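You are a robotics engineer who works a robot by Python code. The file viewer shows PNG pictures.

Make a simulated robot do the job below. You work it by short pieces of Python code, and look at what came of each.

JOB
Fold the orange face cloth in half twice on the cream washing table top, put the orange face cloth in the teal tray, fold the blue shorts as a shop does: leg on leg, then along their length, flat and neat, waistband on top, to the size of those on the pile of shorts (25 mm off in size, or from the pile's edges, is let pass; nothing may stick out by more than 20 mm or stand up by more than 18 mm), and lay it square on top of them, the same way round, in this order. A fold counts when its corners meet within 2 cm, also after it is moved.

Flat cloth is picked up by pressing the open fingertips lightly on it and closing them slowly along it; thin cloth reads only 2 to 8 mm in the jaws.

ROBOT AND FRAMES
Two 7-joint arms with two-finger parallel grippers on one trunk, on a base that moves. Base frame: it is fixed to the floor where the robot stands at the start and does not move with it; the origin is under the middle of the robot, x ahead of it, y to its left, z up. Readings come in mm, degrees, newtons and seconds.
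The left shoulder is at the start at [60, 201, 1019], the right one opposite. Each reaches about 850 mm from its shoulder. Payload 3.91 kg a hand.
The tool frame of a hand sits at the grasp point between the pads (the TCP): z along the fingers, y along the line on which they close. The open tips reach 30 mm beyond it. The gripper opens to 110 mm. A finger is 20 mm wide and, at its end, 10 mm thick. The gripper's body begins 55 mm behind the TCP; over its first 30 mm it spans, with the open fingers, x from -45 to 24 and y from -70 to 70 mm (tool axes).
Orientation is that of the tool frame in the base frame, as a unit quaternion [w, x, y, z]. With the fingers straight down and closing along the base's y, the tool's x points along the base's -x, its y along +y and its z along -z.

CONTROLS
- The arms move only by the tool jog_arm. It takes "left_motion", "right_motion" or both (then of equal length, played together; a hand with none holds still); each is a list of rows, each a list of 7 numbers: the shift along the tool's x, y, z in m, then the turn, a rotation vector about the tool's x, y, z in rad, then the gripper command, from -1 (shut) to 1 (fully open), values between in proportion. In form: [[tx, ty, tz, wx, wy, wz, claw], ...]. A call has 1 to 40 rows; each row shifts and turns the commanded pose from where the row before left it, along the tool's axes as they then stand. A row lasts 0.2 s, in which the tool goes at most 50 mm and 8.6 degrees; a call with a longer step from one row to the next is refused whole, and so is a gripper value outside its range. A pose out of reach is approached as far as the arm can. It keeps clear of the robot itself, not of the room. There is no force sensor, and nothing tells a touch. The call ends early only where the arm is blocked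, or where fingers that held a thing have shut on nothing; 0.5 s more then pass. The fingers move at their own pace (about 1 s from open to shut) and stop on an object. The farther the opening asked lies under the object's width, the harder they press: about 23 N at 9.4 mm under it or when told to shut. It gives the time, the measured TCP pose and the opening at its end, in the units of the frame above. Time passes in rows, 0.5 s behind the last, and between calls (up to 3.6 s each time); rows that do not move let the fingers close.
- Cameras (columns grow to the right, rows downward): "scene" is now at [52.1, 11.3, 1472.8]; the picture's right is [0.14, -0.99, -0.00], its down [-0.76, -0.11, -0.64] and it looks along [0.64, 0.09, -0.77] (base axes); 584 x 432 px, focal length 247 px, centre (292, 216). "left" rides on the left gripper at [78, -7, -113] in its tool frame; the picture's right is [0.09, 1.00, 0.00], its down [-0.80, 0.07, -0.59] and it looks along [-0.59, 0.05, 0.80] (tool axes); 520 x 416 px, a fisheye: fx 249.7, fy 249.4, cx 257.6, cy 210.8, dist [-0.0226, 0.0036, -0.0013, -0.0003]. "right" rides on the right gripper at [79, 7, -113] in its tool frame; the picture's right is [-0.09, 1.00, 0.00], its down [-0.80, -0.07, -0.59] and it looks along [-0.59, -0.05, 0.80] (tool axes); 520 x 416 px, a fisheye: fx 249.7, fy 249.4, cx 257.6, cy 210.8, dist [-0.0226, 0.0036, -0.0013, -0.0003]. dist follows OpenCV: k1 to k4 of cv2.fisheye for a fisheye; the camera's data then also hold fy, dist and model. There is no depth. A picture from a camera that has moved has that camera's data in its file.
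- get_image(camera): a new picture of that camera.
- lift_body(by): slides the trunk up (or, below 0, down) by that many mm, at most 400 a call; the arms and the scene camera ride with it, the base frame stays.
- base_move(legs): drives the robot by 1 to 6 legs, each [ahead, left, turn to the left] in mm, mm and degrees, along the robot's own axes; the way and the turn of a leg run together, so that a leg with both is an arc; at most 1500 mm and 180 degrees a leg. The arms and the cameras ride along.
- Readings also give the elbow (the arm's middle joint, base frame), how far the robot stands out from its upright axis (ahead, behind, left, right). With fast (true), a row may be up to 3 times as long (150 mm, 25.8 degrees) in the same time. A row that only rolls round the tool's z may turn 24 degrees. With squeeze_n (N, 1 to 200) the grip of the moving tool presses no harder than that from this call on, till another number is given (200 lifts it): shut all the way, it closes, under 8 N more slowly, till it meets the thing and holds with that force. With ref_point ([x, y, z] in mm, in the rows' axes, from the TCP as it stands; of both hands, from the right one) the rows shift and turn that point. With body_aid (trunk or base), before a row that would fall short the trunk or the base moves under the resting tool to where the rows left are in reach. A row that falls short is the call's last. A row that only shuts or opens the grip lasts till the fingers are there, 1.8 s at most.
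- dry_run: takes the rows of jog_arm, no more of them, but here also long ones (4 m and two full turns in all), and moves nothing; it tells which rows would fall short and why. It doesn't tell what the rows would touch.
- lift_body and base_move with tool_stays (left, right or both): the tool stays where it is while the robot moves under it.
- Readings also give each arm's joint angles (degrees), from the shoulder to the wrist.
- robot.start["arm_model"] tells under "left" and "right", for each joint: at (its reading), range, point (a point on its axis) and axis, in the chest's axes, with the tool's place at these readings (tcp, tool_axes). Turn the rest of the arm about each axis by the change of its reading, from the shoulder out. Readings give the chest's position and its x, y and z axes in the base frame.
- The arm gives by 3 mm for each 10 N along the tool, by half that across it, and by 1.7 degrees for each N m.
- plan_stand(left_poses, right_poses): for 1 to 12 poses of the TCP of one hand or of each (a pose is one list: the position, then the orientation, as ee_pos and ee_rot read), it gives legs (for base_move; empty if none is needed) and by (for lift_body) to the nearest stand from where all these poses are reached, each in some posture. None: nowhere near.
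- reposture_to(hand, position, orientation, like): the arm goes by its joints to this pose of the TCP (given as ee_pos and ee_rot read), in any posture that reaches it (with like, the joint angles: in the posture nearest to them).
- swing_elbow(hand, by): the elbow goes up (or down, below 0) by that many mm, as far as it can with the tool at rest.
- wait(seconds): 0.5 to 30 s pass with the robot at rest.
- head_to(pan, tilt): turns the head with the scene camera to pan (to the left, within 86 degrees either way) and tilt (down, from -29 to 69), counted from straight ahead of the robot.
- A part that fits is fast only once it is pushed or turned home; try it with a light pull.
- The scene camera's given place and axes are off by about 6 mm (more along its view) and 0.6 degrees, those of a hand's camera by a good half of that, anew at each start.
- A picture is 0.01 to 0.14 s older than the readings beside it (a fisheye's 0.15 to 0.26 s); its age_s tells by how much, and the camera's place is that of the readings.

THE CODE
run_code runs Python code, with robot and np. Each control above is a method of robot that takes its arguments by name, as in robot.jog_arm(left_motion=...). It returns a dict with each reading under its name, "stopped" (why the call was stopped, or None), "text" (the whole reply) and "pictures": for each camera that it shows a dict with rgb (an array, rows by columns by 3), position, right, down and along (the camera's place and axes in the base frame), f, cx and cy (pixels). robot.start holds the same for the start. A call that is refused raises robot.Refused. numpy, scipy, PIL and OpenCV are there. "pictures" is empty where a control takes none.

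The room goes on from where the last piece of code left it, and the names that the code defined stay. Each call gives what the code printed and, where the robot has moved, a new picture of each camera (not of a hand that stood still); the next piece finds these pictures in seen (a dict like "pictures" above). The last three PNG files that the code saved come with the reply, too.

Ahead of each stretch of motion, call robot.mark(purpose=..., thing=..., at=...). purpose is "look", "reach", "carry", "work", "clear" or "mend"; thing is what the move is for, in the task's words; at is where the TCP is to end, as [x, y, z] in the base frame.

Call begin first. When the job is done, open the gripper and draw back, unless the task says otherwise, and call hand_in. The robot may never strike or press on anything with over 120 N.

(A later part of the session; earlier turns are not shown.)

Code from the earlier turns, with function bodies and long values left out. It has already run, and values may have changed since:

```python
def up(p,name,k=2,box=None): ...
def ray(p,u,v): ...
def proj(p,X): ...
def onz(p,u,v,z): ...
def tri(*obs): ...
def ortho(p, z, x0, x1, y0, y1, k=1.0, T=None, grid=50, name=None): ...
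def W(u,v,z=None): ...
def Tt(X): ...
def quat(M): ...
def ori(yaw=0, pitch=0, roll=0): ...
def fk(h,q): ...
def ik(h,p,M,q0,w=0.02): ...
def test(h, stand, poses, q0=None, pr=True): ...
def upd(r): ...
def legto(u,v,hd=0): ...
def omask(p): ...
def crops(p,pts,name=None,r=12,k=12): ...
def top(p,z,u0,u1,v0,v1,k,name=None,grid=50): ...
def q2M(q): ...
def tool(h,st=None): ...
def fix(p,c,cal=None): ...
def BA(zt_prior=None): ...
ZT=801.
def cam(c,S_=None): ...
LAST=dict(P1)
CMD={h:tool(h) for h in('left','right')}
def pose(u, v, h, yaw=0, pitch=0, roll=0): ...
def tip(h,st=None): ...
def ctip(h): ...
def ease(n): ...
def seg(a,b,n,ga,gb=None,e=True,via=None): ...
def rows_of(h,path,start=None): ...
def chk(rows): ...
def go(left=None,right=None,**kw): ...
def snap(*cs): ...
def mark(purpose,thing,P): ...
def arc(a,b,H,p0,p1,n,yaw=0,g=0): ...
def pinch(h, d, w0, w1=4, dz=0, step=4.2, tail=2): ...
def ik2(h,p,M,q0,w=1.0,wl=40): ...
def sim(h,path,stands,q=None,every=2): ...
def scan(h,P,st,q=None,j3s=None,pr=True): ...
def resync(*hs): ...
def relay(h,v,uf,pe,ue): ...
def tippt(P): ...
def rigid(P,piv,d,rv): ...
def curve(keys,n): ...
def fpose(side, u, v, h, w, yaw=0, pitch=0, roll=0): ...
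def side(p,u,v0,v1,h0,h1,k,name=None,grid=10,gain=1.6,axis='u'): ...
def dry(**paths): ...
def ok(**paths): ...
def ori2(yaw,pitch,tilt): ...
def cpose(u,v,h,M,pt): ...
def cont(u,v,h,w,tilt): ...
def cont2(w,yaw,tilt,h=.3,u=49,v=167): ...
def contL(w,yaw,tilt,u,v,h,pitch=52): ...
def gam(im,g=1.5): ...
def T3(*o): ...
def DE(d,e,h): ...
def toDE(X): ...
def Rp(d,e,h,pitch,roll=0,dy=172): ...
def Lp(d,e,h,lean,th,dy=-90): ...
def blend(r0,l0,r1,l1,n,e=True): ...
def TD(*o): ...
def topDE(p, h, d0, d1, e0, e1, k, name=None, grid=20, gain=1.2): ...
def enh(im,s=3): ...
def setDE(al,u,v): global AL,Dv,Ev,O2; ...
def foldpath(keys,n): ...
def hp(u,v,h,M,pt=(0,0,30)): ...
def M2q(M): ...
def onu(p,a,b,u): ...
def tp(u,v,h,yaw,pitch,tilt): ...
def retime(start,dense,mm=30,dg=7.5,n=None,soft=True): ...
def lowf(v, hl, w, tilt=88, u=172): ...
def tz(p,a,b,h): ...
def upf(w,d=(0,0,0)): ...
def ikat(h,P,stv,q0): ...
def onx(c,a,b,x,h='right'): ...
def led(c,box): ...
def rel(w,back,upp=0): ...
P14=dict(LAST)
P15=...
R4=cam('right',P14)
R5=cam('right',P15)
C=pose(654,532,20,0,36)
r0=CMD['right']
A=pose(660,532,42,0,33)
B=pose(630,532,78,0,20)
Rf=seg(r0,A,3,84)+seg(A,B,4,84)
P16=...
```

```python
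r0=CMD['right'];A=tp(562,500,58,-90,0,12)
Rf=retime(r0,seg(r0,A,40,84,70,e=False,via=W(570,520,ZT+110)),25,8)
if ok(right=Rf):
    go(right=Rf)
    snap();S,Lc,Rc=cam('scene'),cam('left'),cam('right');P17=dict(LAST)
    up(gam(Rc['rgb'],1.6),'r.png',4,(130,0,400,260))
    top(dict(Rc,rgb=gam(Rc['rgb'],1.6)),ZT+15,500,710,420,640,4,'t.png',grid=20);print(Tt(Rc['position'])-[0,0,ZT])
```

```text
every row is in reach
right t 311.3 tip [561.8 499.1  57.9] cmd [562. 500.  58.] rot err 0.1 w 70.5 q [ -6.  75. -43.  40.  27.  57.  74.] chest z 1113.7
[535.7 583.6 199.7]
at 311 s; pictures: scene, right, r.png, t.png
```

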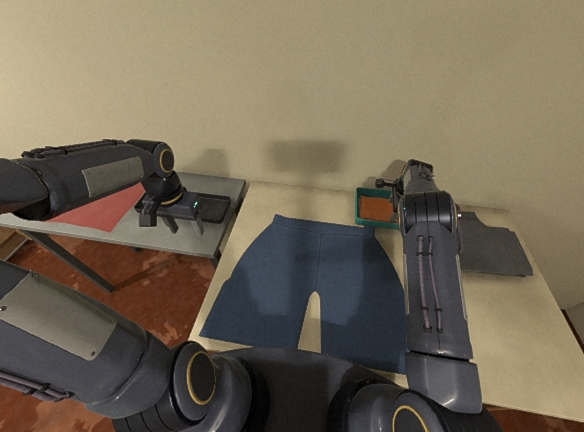

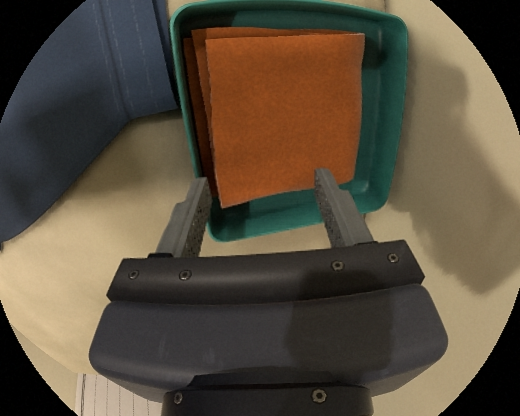

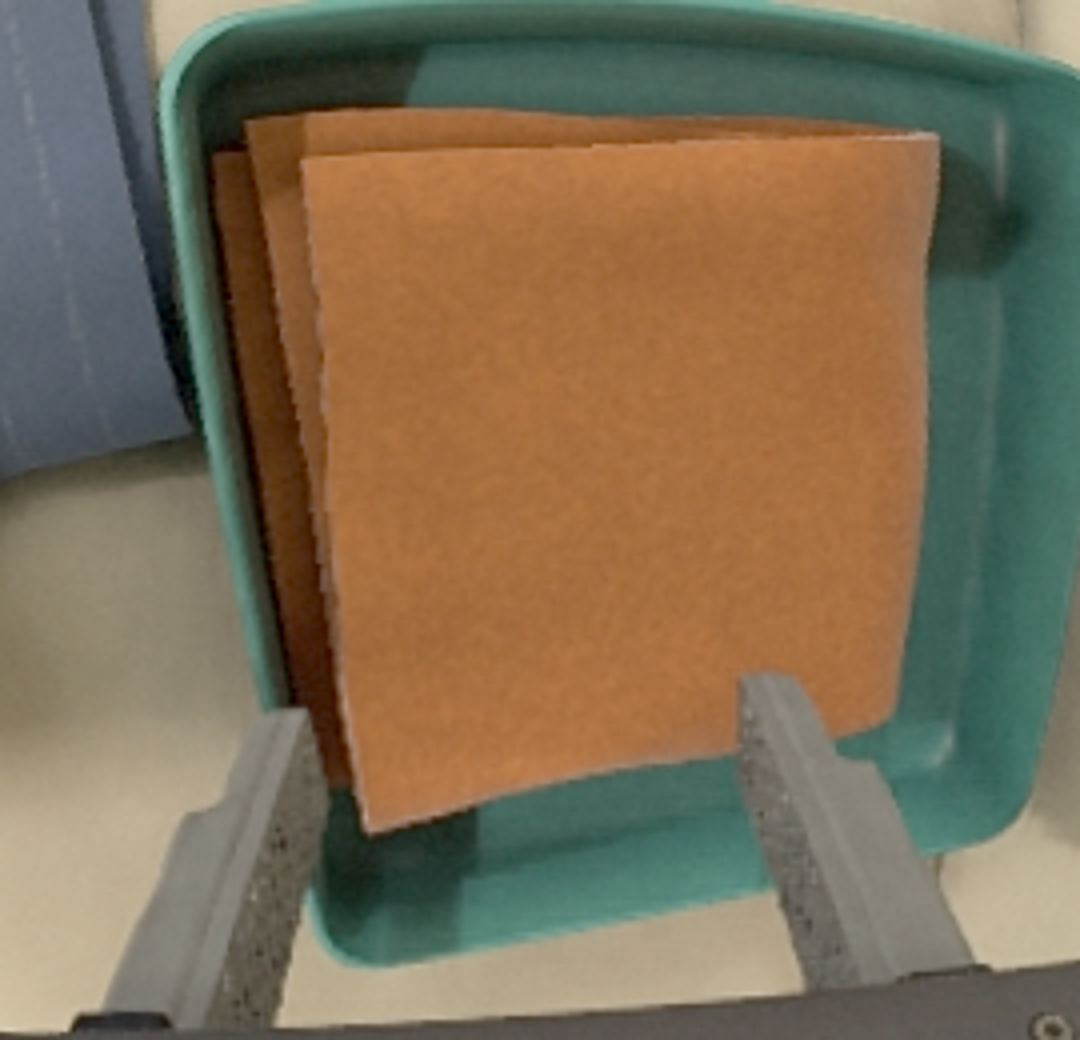

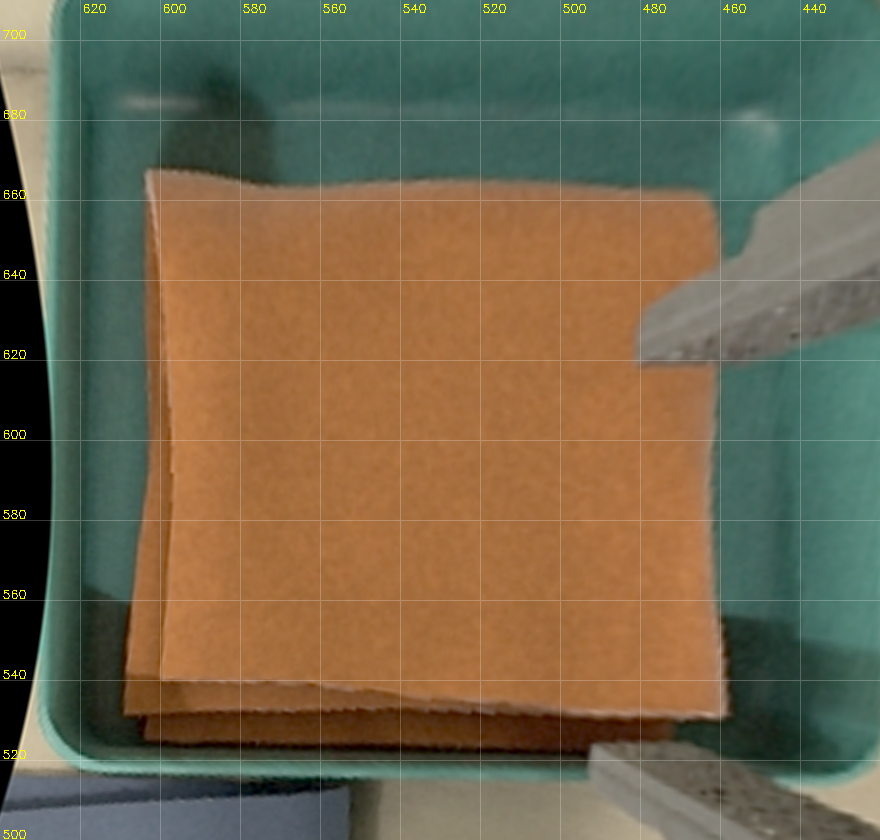

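```python
R6=cam('right',P16);R7=cam('right',P17)
print('L4',T3((R6,352.5,25.3),(R7,205.8,39.3)),'L3',T3((R6,364.3,15.3),(R7,191.3,30.5)),'tube',T3((R6,147,38.5),(R7,222.5,208)),'crease L',T3((R6,341.5,155),(R7,364.5,33.5)))
r0=CMD['right'];A=pose(662,534,46,0,36);B=pose(662,534,22,0,36);C=pose(653,534,22,4.5,36)
Rf=retime(r0,seg(r0,A,40,70,96,e=False,via=W(600,520,ZT+100)),25,8)+seg(A,B,4,96)+seg(B,C,5,96)
D1=pose(655,534,44,4,34);D2=pose(600,534,52,0,16)
Rf+=seg(C,D1,3,96)+seg(D1,D2,4,96,100)
if ok(right=Rf):
    mark('mend','orange face cloth',C)
    go(right=Rf)
    snap();S,Lc,Rc=cam('scene'),cam('left'),cam('right');P18=dict(LAST)
    up(gam(Rc['rgb'],1.6),'r.png',3.5,(90,0,440,230))
    top(dict(Rc,rgb=gam(Rc['rgb'],1.6)),ZT+22,500,710,420,640,4,'t.png',grid=20);print(Tt(Rc['position'])-[0,0,ZT])
```

```text
L4 (array([540.2, 599.2,  25.7]), [0.0, 0.0]) L3 (array([531.7, 607.3,  24.7]), [0.2, 0.2]) tube (array([532.6, 472.2,  36. ]), [0.9, 0.9]) crease L (array([651.5, 601.3,  36.9]), [0.2, 0.2])
every row is in reach
right t 317.6 tip [600.1 534.   52.2] cmd [600. 534.  52.] rot err 0.1 w 99.5 q [ -2.  79. -28.  28.  10.  57.  -6.] chest z 1113.4
[479.8 538.7 170.1]
at 318 s; pictures: scene, right, r.png, t.png
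```

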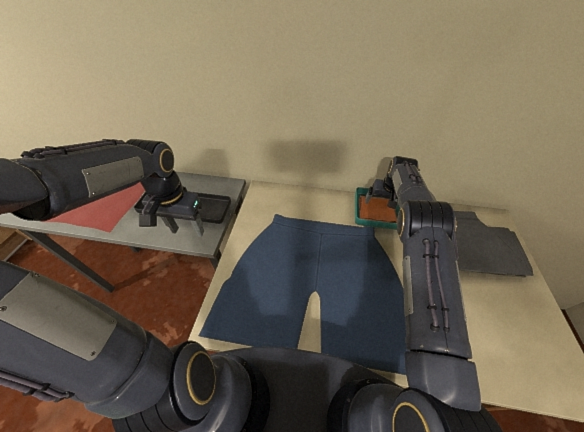

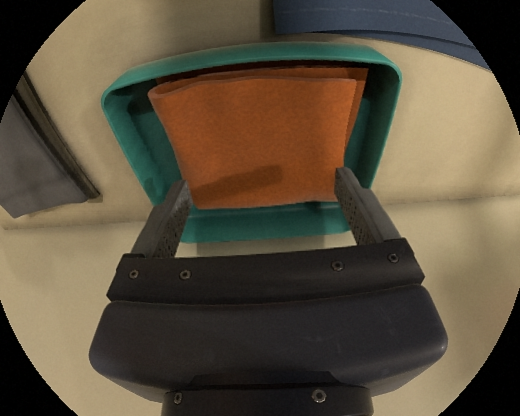

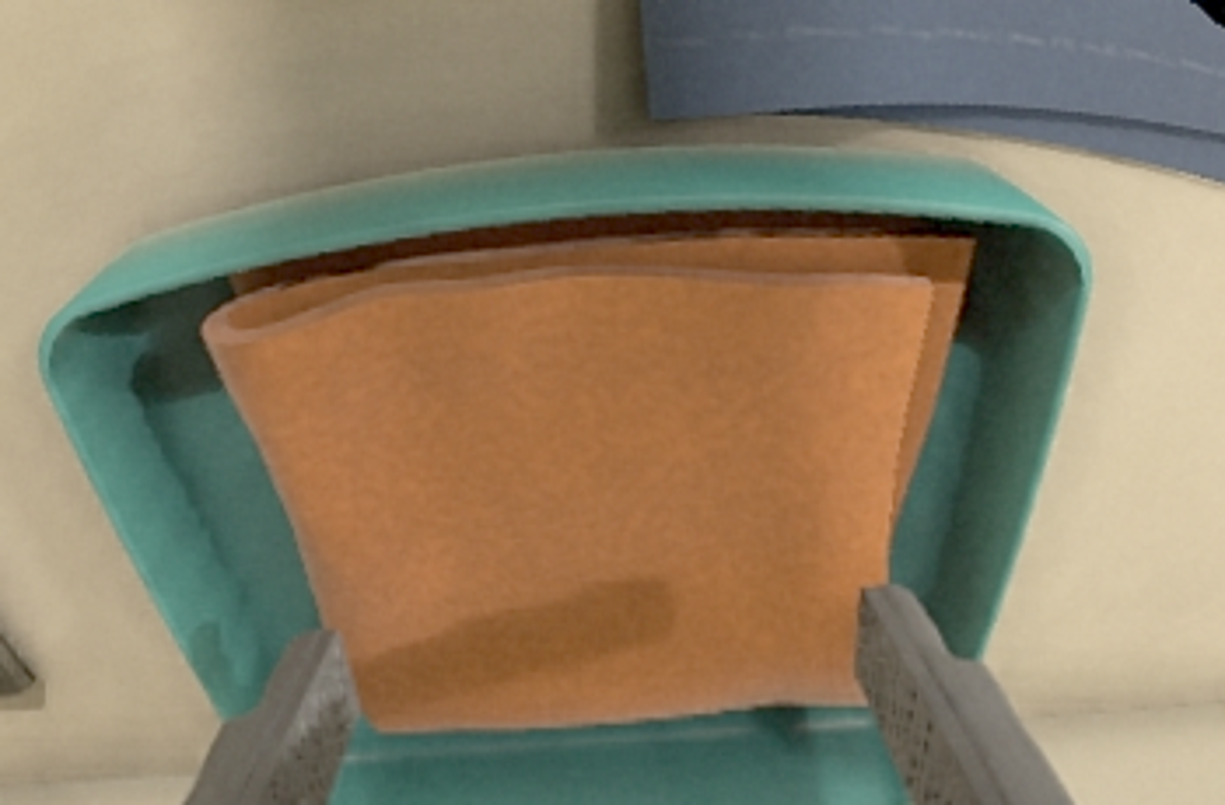

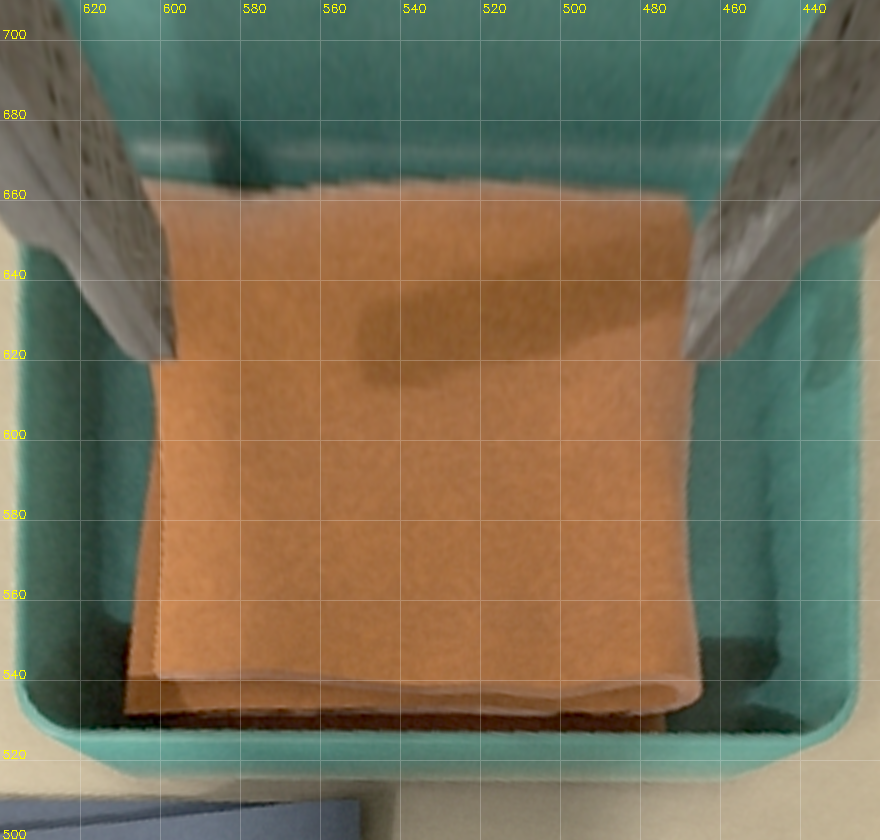

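```python
r0=CMD['right'];A=pose(543,535,44,0,5);B=pose(543,535,13,0,5)
Rf=seg(r0,A,4,100,103)+seg(A,B,5,103)
if ok(right=Rf):
    mark('work','orange face cloth',B)
    go(right=Rf)
    snap('right');Rc=cam('right');up(gam(Rc['rgb'],1.6),'r0.png',3,(60,90,470,270))
    upd(robot.wait(seconds=6))
    A=pose(546,535,40,0,5);C=pose(572,535,62,0,5)
    go(right=seg(B,A,3,103)+seg(A,C,3,103))
    snap();S,Lc,Rc=cam('scene'),cam('left'),cam('right');P19=dict(LAST)
    up(gam(Rc['rgb'],1.6),'r.png',3.5,(90,40,440,270))
    top(dict(Rc,rgb=gam(Rc['rgb'],1.6)),ZT+20,500,710,420,640,4,'t.png',grid=20);print(Tt(Rc['position'])-[0,0,ZT])
```

```text
every row is in reach
right t 319.9 tip [544.  535.8  15.7] cmd [543. 535.  13.] rot err 0.5 w 102.0 q [ -2.  79. -28.  35.   9.  61.  -6.] chest z 1113.4
right t 327.5 tip [572.6 535.1  62.3] cmd [572. 535.  62.] rot err 0.4 w 102.5 q [  1.  84. -28.  13.   8.  76.  -4.] chest z 1113.4
[475.9 539.4 198.9]
at 327 s; pictures: scene, right, r0.png, r.png, t.png
```

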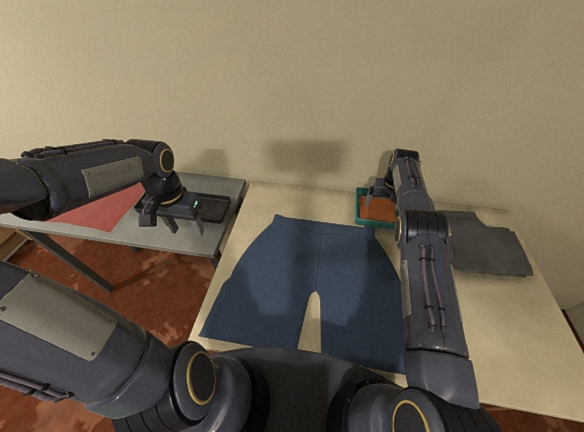

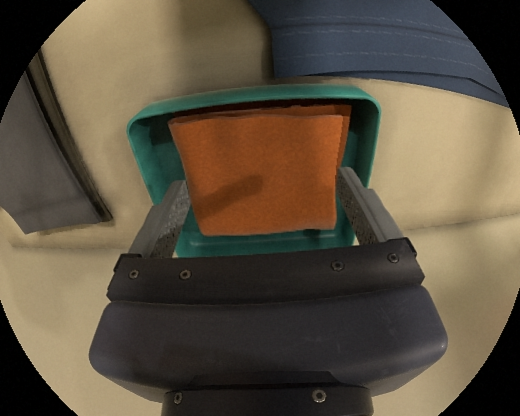

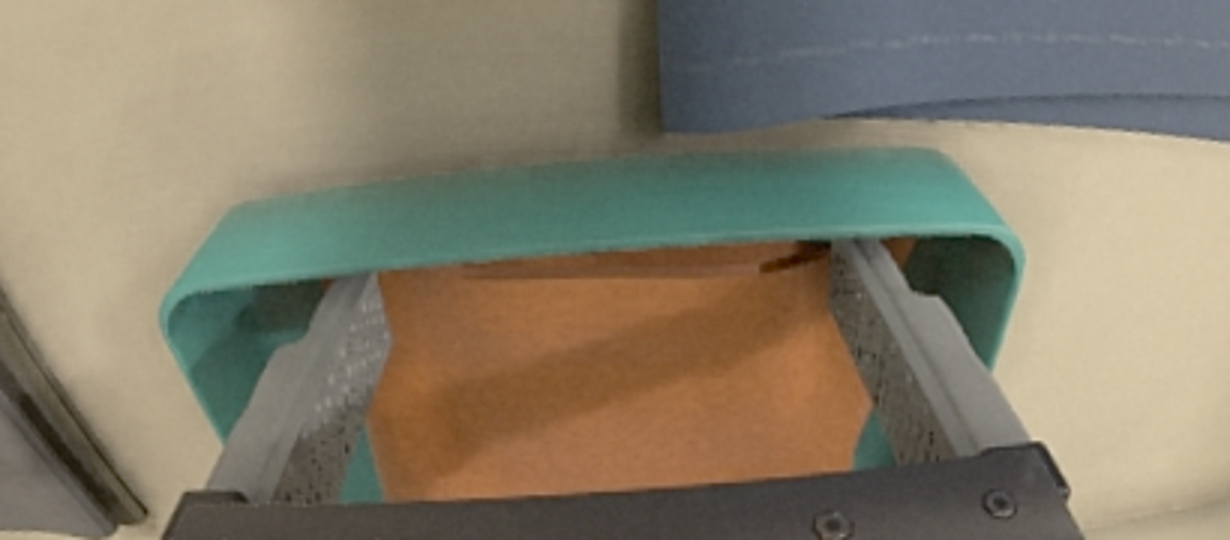

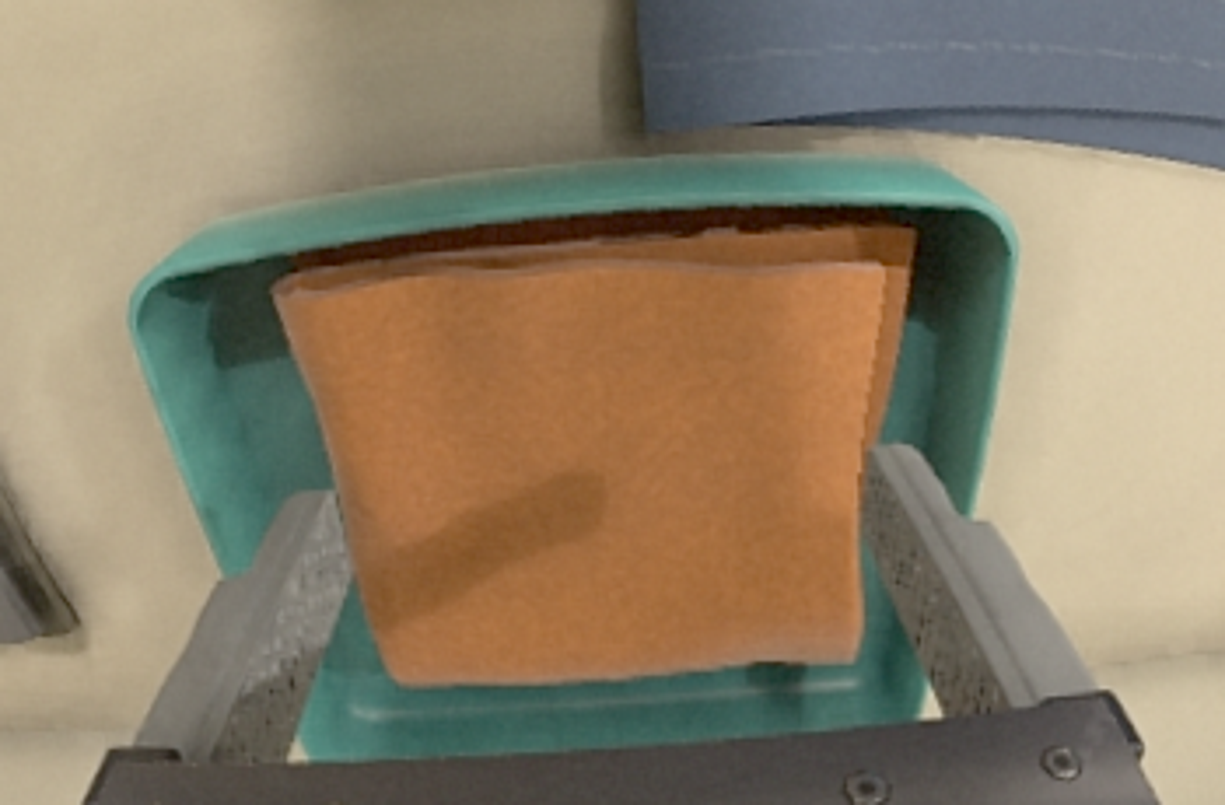

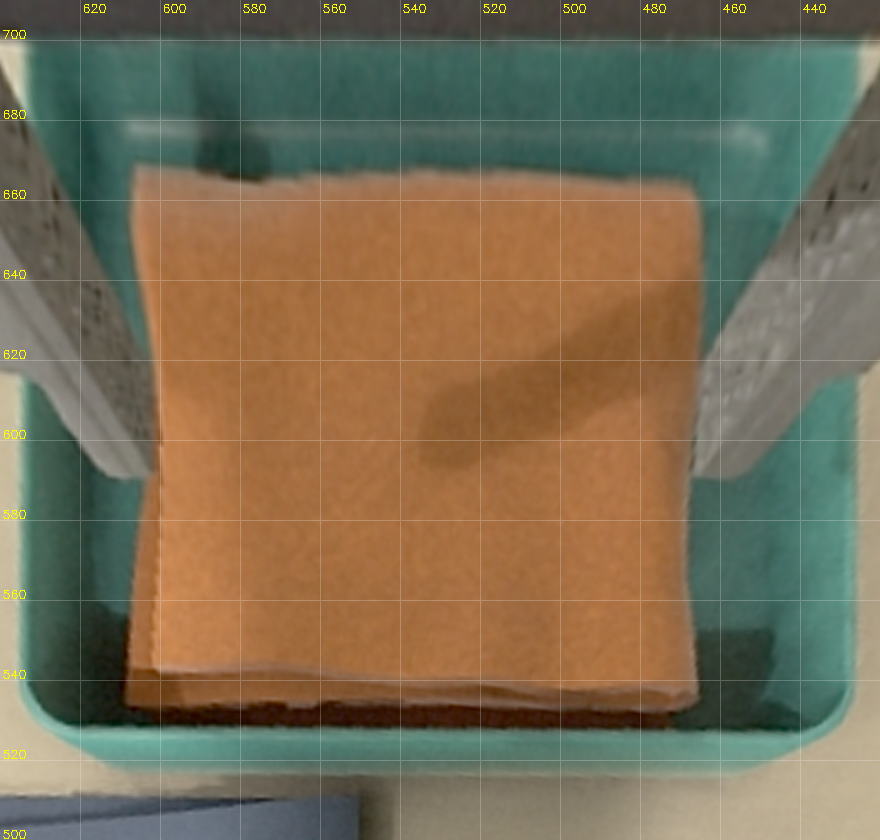

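```python
r0=CMD['right'];A=pose(557,592.5,42,0,8,0);B=pose(557,592.5,13.6,0,8,-0.5)
Rf=seg(r0,A,6,103,23)+[(*A,23)]
if ok(right=Rf+seg(A,B,4,23)):
    mark('mend','orange face cloth',B)
    go(right=Rf)
    snap('right');Rc=cam('right');P20=dict(LAST)
    up(gam(Rc['rgb'],1.7),'r.png',6,(170,90,340,260))
    top(dict(Rc,rgb=gam(Rc['rgb'],1.6)),ZT+22,510,620,540,640,7,'t.png',grid=10)
```

```text
every row is in reach
right t 329.3 tip [556.8 592.4  42. ] cmd [557.  592.5  42. ] rot err 0.1 w 22.8 q [ -9.  79. -30.  36.  11.  60.  -1.] chest z 1113.4
at 329 s; pictures: scene, right, r.png, t.png
```

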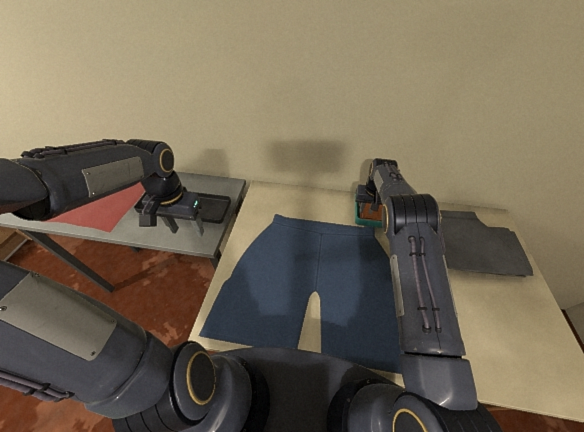

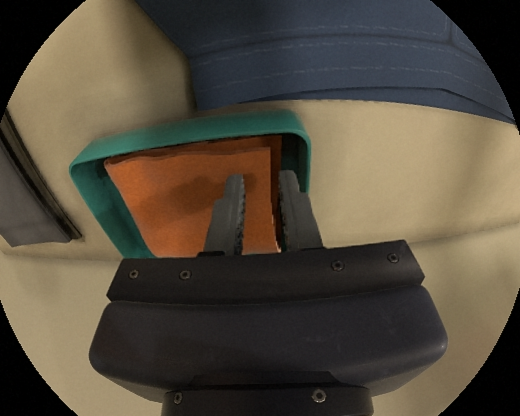

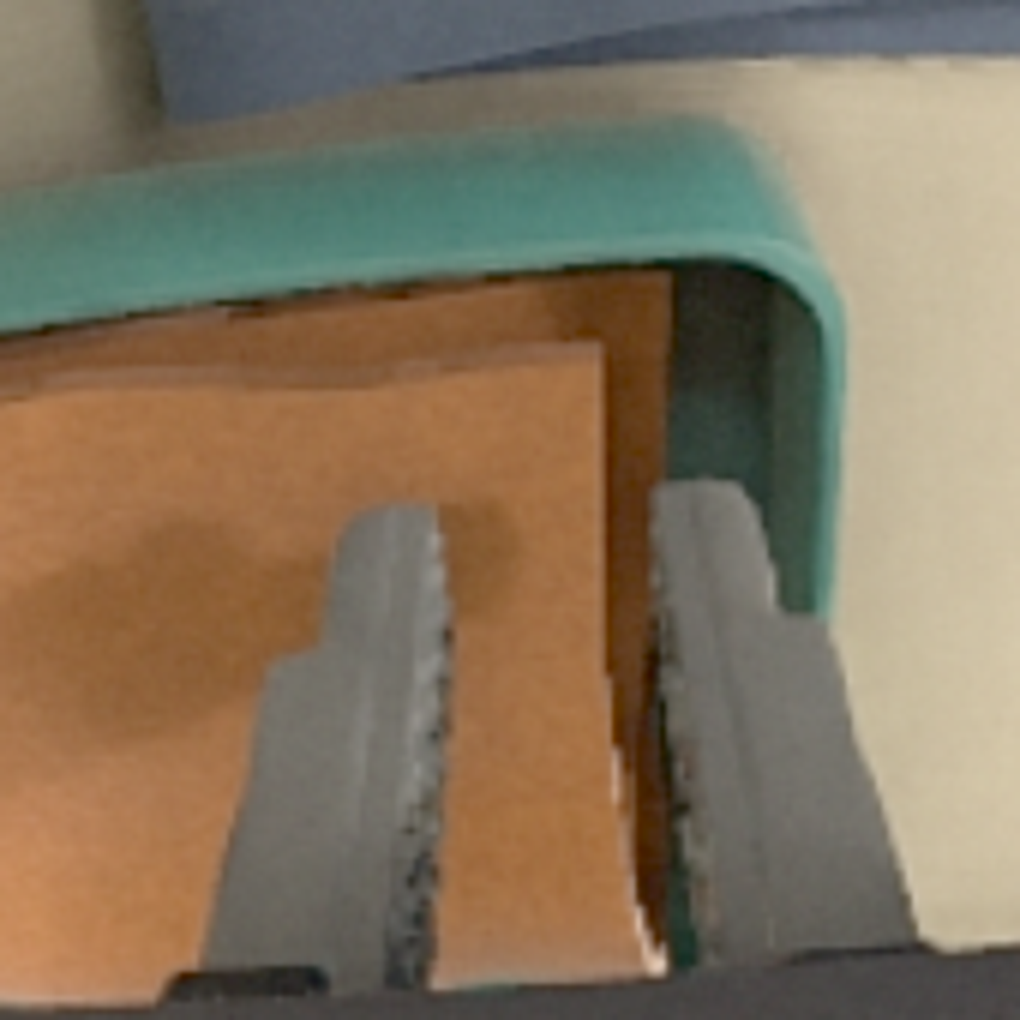

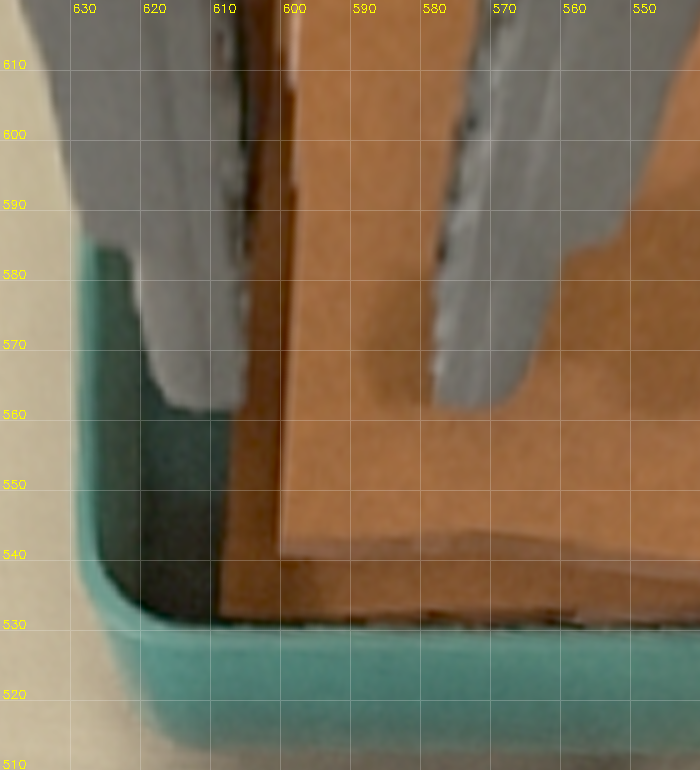

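```python
R9=cam('right',P19)
print('L4',T3((R9,342,115.1),(Rc,270.5,147.5)),'L3',T3((R9,351.4,104.9),(Rc,282,135)),'tube',T3((R9,168,122.5),(Rc,105,160)))
B=pose(557,590.5,14.2,0,8,2)
go(right=seg(CMD['right'],B,4,23)+[(*B,23)])
go(right=pinch('right',(0,-9.5),23,4,step=4,tail=1))
snap('right');Rc=cam('right');up(gam(Rc['rgb'],1.8),'r.png',7,(190,120,340,260))
```

```text
L4 (array([541.3, 600.3,  21.8]), [0.0, 0.0]) L3 (array([533.9, 609. ,  18.1]), [0.0, 0.0]) tube (array([535.6, 464. ,  15.8]), [0.7, 0.7])
right t 330.4 tip [557.6 590.9  16.4] cmd [557.  590.5  14.2] rot err 0.2 w 22.5 q [ -6.  81. -29.  34.  12.  59.  -3.] chest z 1113.5
right t 336.8 tip [558.  582.6  16.1] cmd [557.  581.   14.2] rot err 0.3 w 3.0 q [ -6.  81. -28.  34.  12.  58.  -4.] chest z 1113.4
at 337 s; pictures: scene, right, r.png
```

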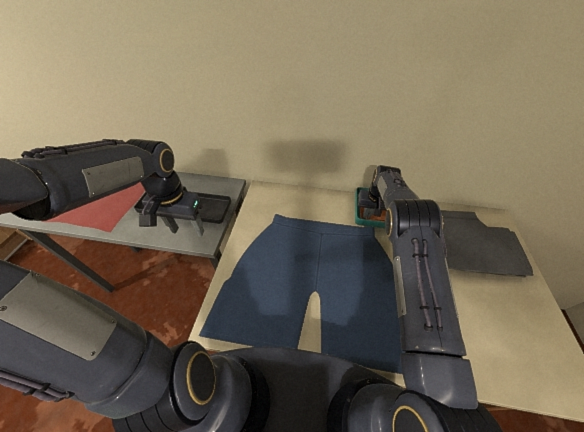

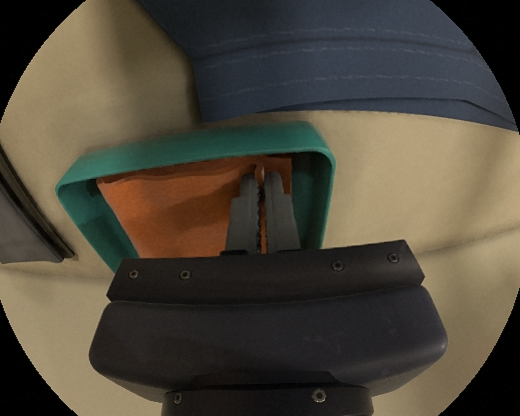

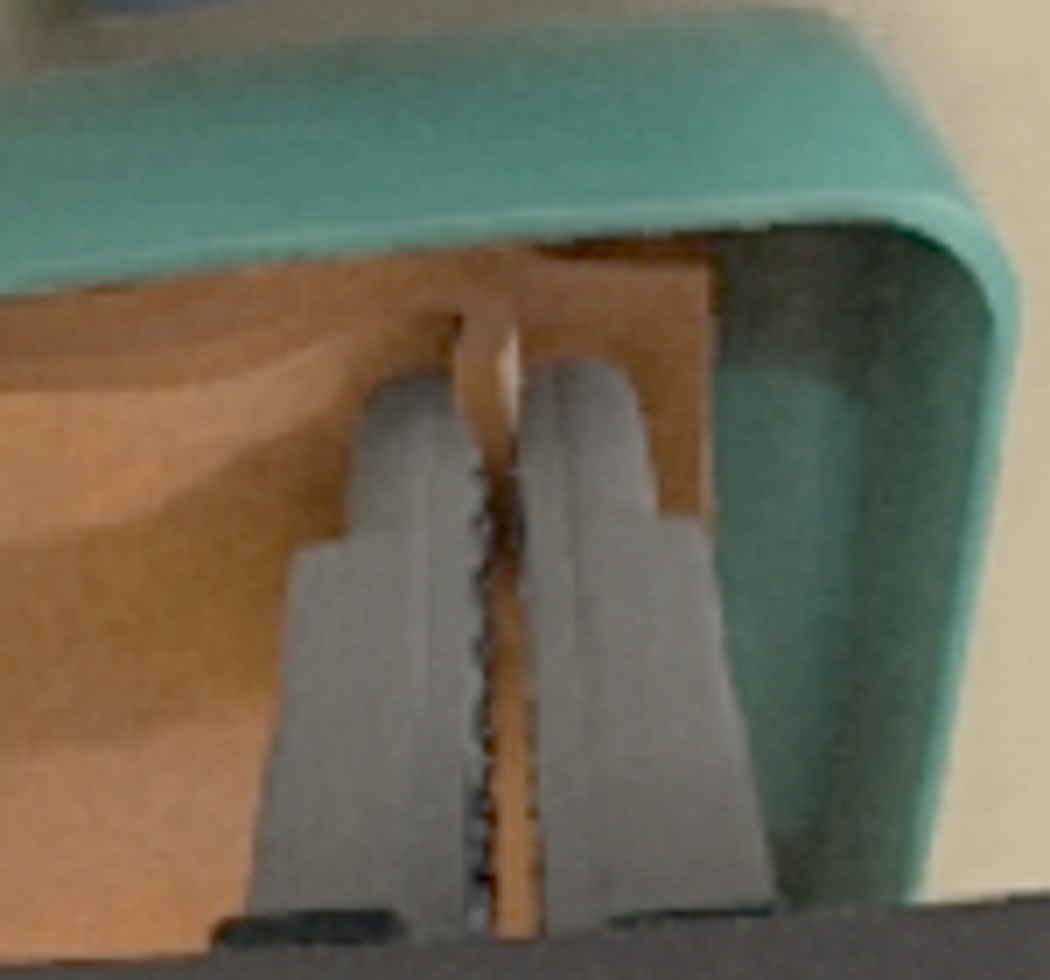

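```python
r0=CMD['right'];A=pose(556,582,24,0,8,2);B=pose(544,587,23,0,8,2);C=pose(544.5,586.5,14.5,0,8,2)
Rf=seg(r0,A,2,0)+seg(A,B,3,0)+seg(B,C,2,0)+[(*C,0)]
C2=pose(544.5,591.5,14.5,0,8,2);D1=pose(548,591.5,48,0,8,2)
Rf+=[(*C,14),(*C2,14)]+seg(C2,D1,4,14)
go(right=Rf)
snap();Rc=cam('right');P21=dict(LAST);up(gam(Rc['rgb'],1.8),'r.png',6,(170,110,340,260))
top(dict(Rc,rgb=gam(Rc['rgb'],1.6)),ZT+22,510,620,540,640,7,'t.png',grid=10)
```

```text
right t 340.1 tip [548.2 591.5  48. ] cmd [548.  591.5  48. ] rot err 0.3 w 14.0 q [ -9.  76. -29.  41.  11.  58.  -3.] chest z 1113.4
at 340 s; pictures: scene, right, r.png, t.png
```

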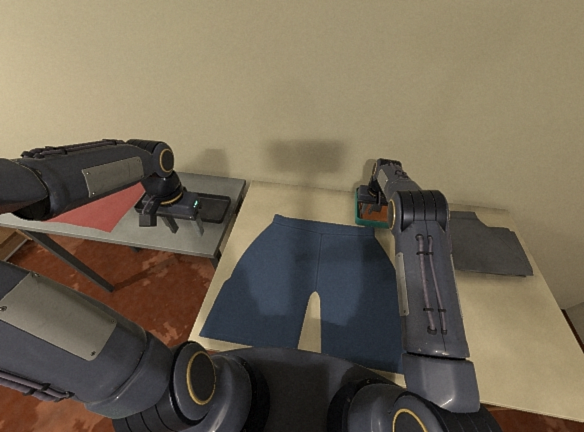

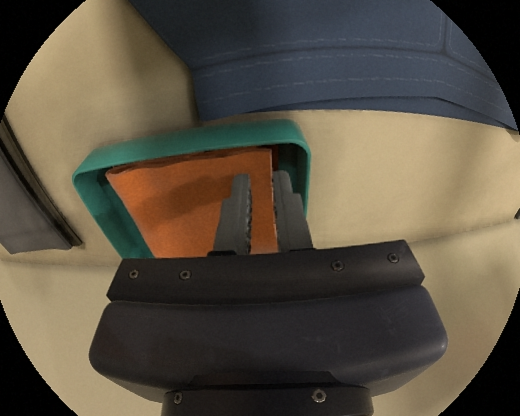

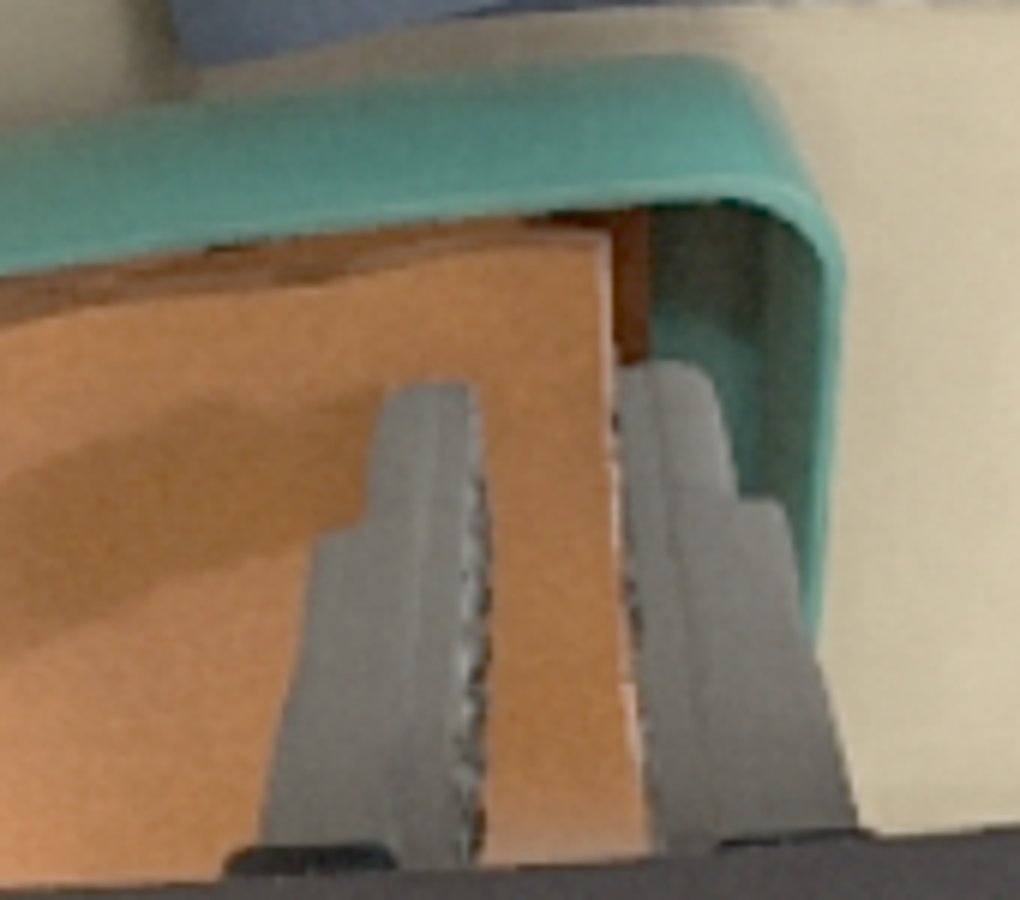

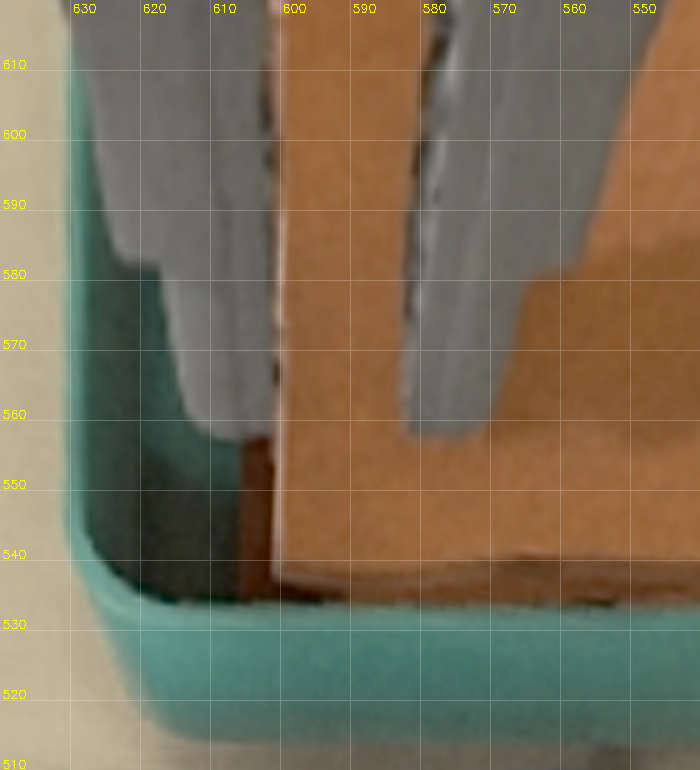

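```python
r0=CMD['right'];B=pose(541,592,13.4,0,5,0)
mark('work','orange face cloth',B)
go(right=seg(r0,B,4,14,8))
upd(robot.wait(seconds=4))
A=pose(543,592,46,0,5);C=tp(566,520,62,-70,0,14)
Rf=seg(B,A,3,8)+retime(A,seg(A,C,30,8,60,e=False),25,8)
if ok(right=Rf):
    mark('clear','orange face cloth',C)
    go(right=Rf[:3]);snap('right');P22=dict(LAST)
    go(right=Rf[3:])
    snap();S,Lc,Rc=cam('scene'),cam('left'),cam('right');P23=dict(LAST)
    up(gam(P22['right']['rgb'],1.8),'r0.png',5,(90,110,330,240))
    up(gam(Rc['rgb'],1.7),'r.png',4,(130,0,400,260))
    top(dict(Rc,rgb=gam(Rc['rgb'],1.7)),ZT+15,500,710,420,640,4,'t.png',grid=20);print(Tt(Rc['position'])-[0,0,ZT])
```

```text
right t 341.6 tip [542.2 592.7  15.4] cmd [541.  592.   13.4] rot err 0.5 w 7.8 q [ -8.  81. -29.  36.  10.  60.  -1.] chest z 1113.4
every row is in reach
right t 346.8 tip [542.8 591.8  46.2] cmd [543. 592.  46.] rot err 0.2 w 8.2 q [ -9.  78. -29.  37.   9.  63.  -1.] chest z 1113.4
right t 349.7 tip [566.7 519.7  62.2] cmd [566. 520.  62.] rot err 0.2 w 60.8 q [ -4.  74. -35.  40.  23.  56.  55.] chest z 1113.4
[509.3 589.5 202.7]
at 350 s; pictures: scene, right, r0.png, r.png, t.png
```

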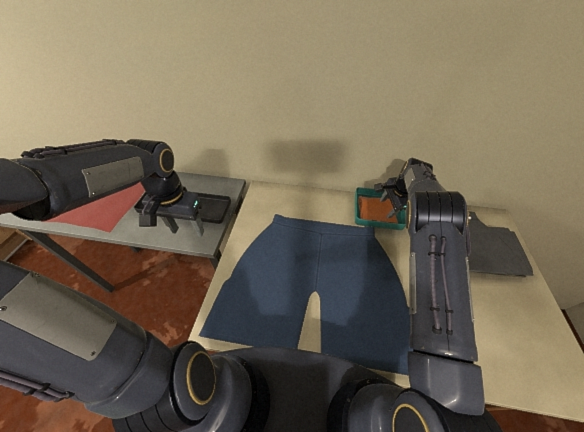

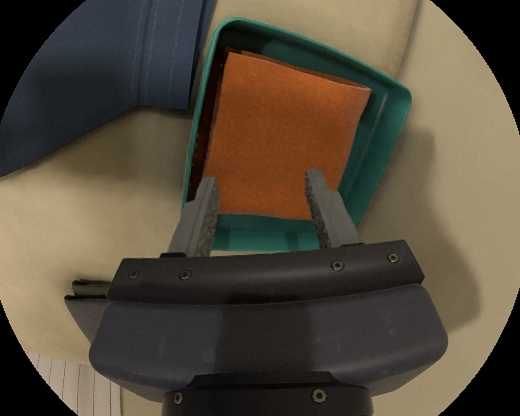

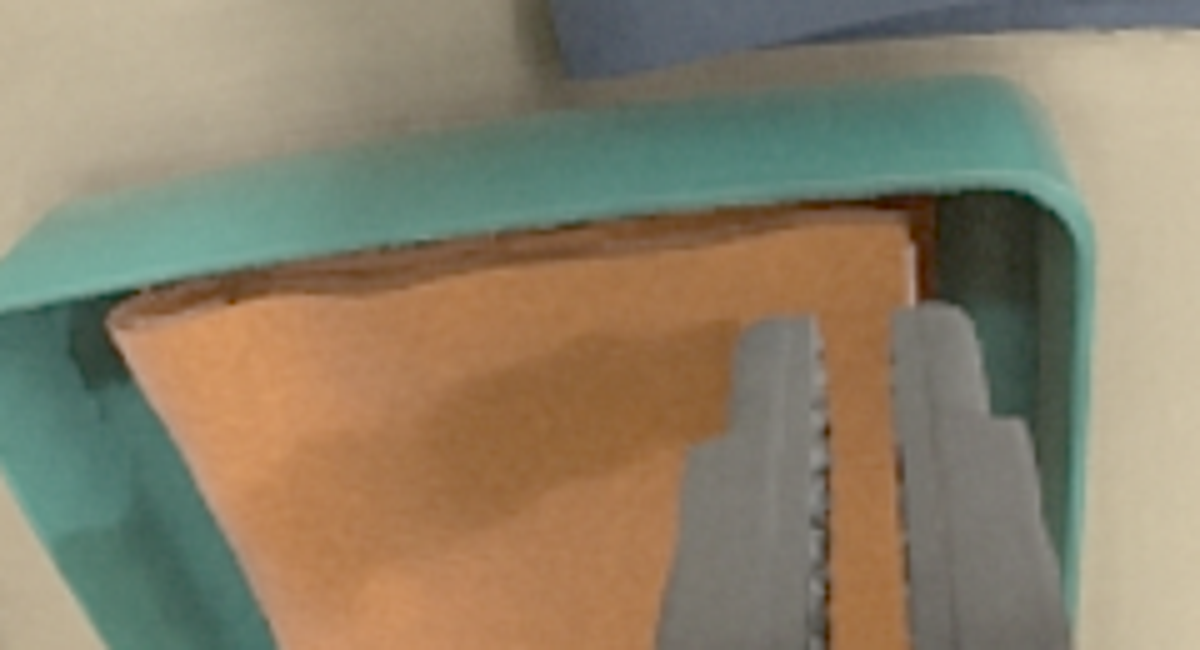

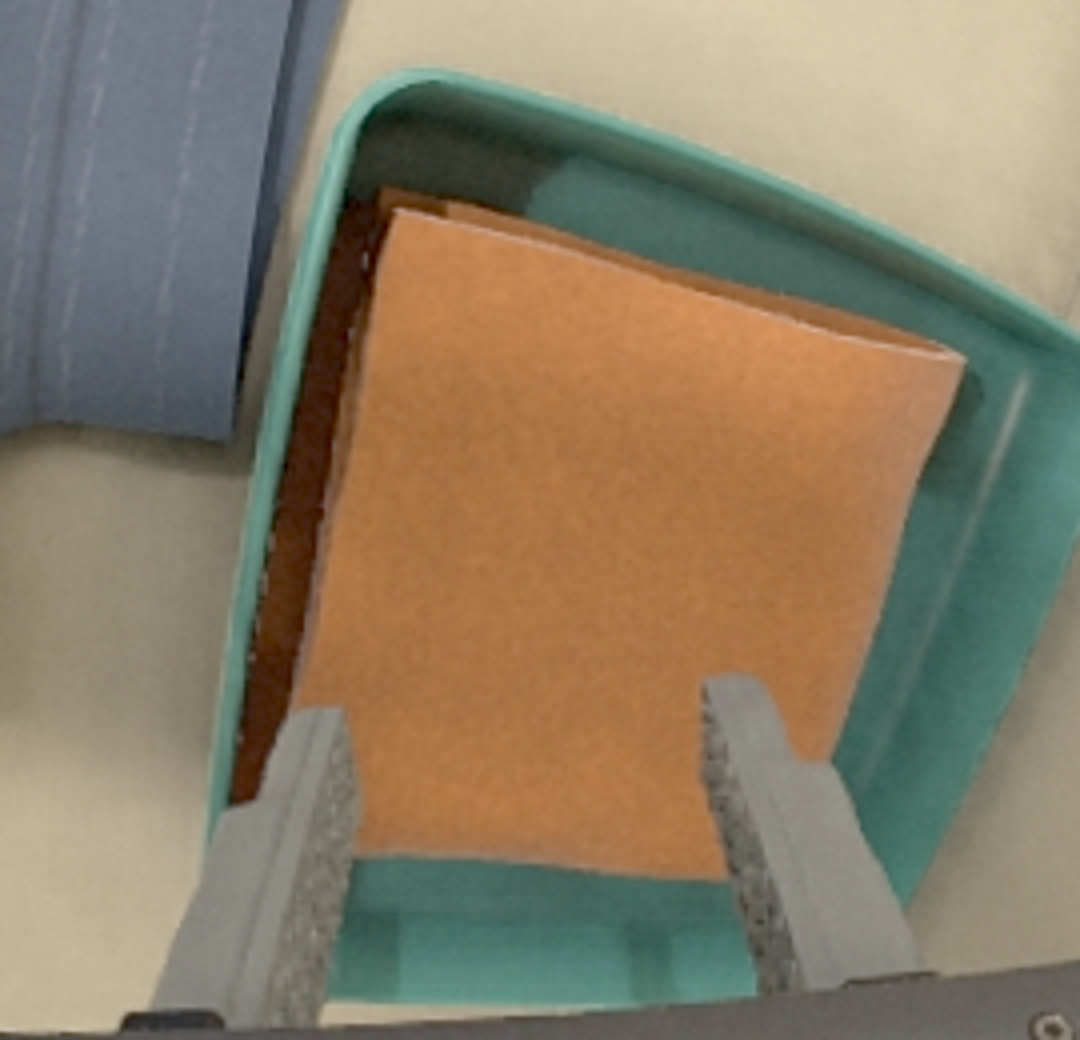

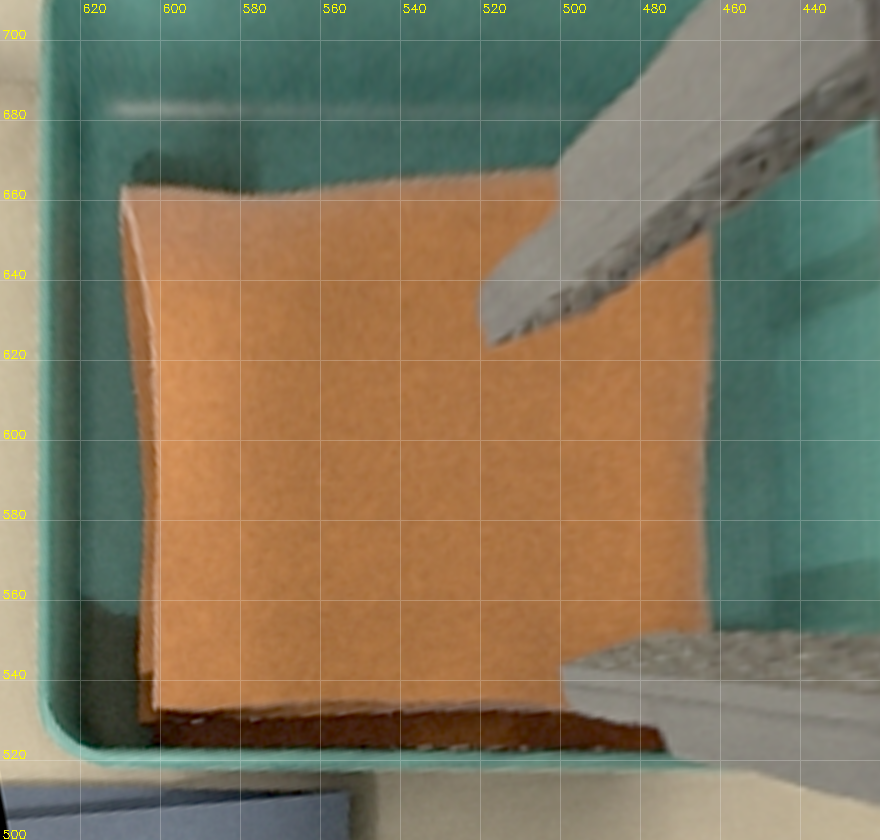

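```python
Ra=cam('right',P22);Rb=cam('right',P23)
print('L4',T3((Ra,90+907/5,110+212/5),(Rb,130+393/4,208/4)))
print('L3',tz(Rb,130+383/4,187/4,16),'L2',tz(Rb,130+350/4,198/4,11))
up(gam(Rb['rgb'],2.4),'r.png',12,(195,30,265,100))
print('tube top',[tz(Ra,90+108/5,110+320/5,h) for h in(15,20,25,30)])
```

```text
L4 (array([531. , 600.5,  24.9]), [0.4, 0.4])
L3 [529.4 605.1  16. ] L2 [524.5 602.2  11. ]
tube top [array([537.5, 458.5,  15. ]), array([534.8, 462.6,  20. ]), array([532.1, 466.7,  25. ]), array([529.4, 470.9,  30. ])]
at 350 s; pictures: r.png
```

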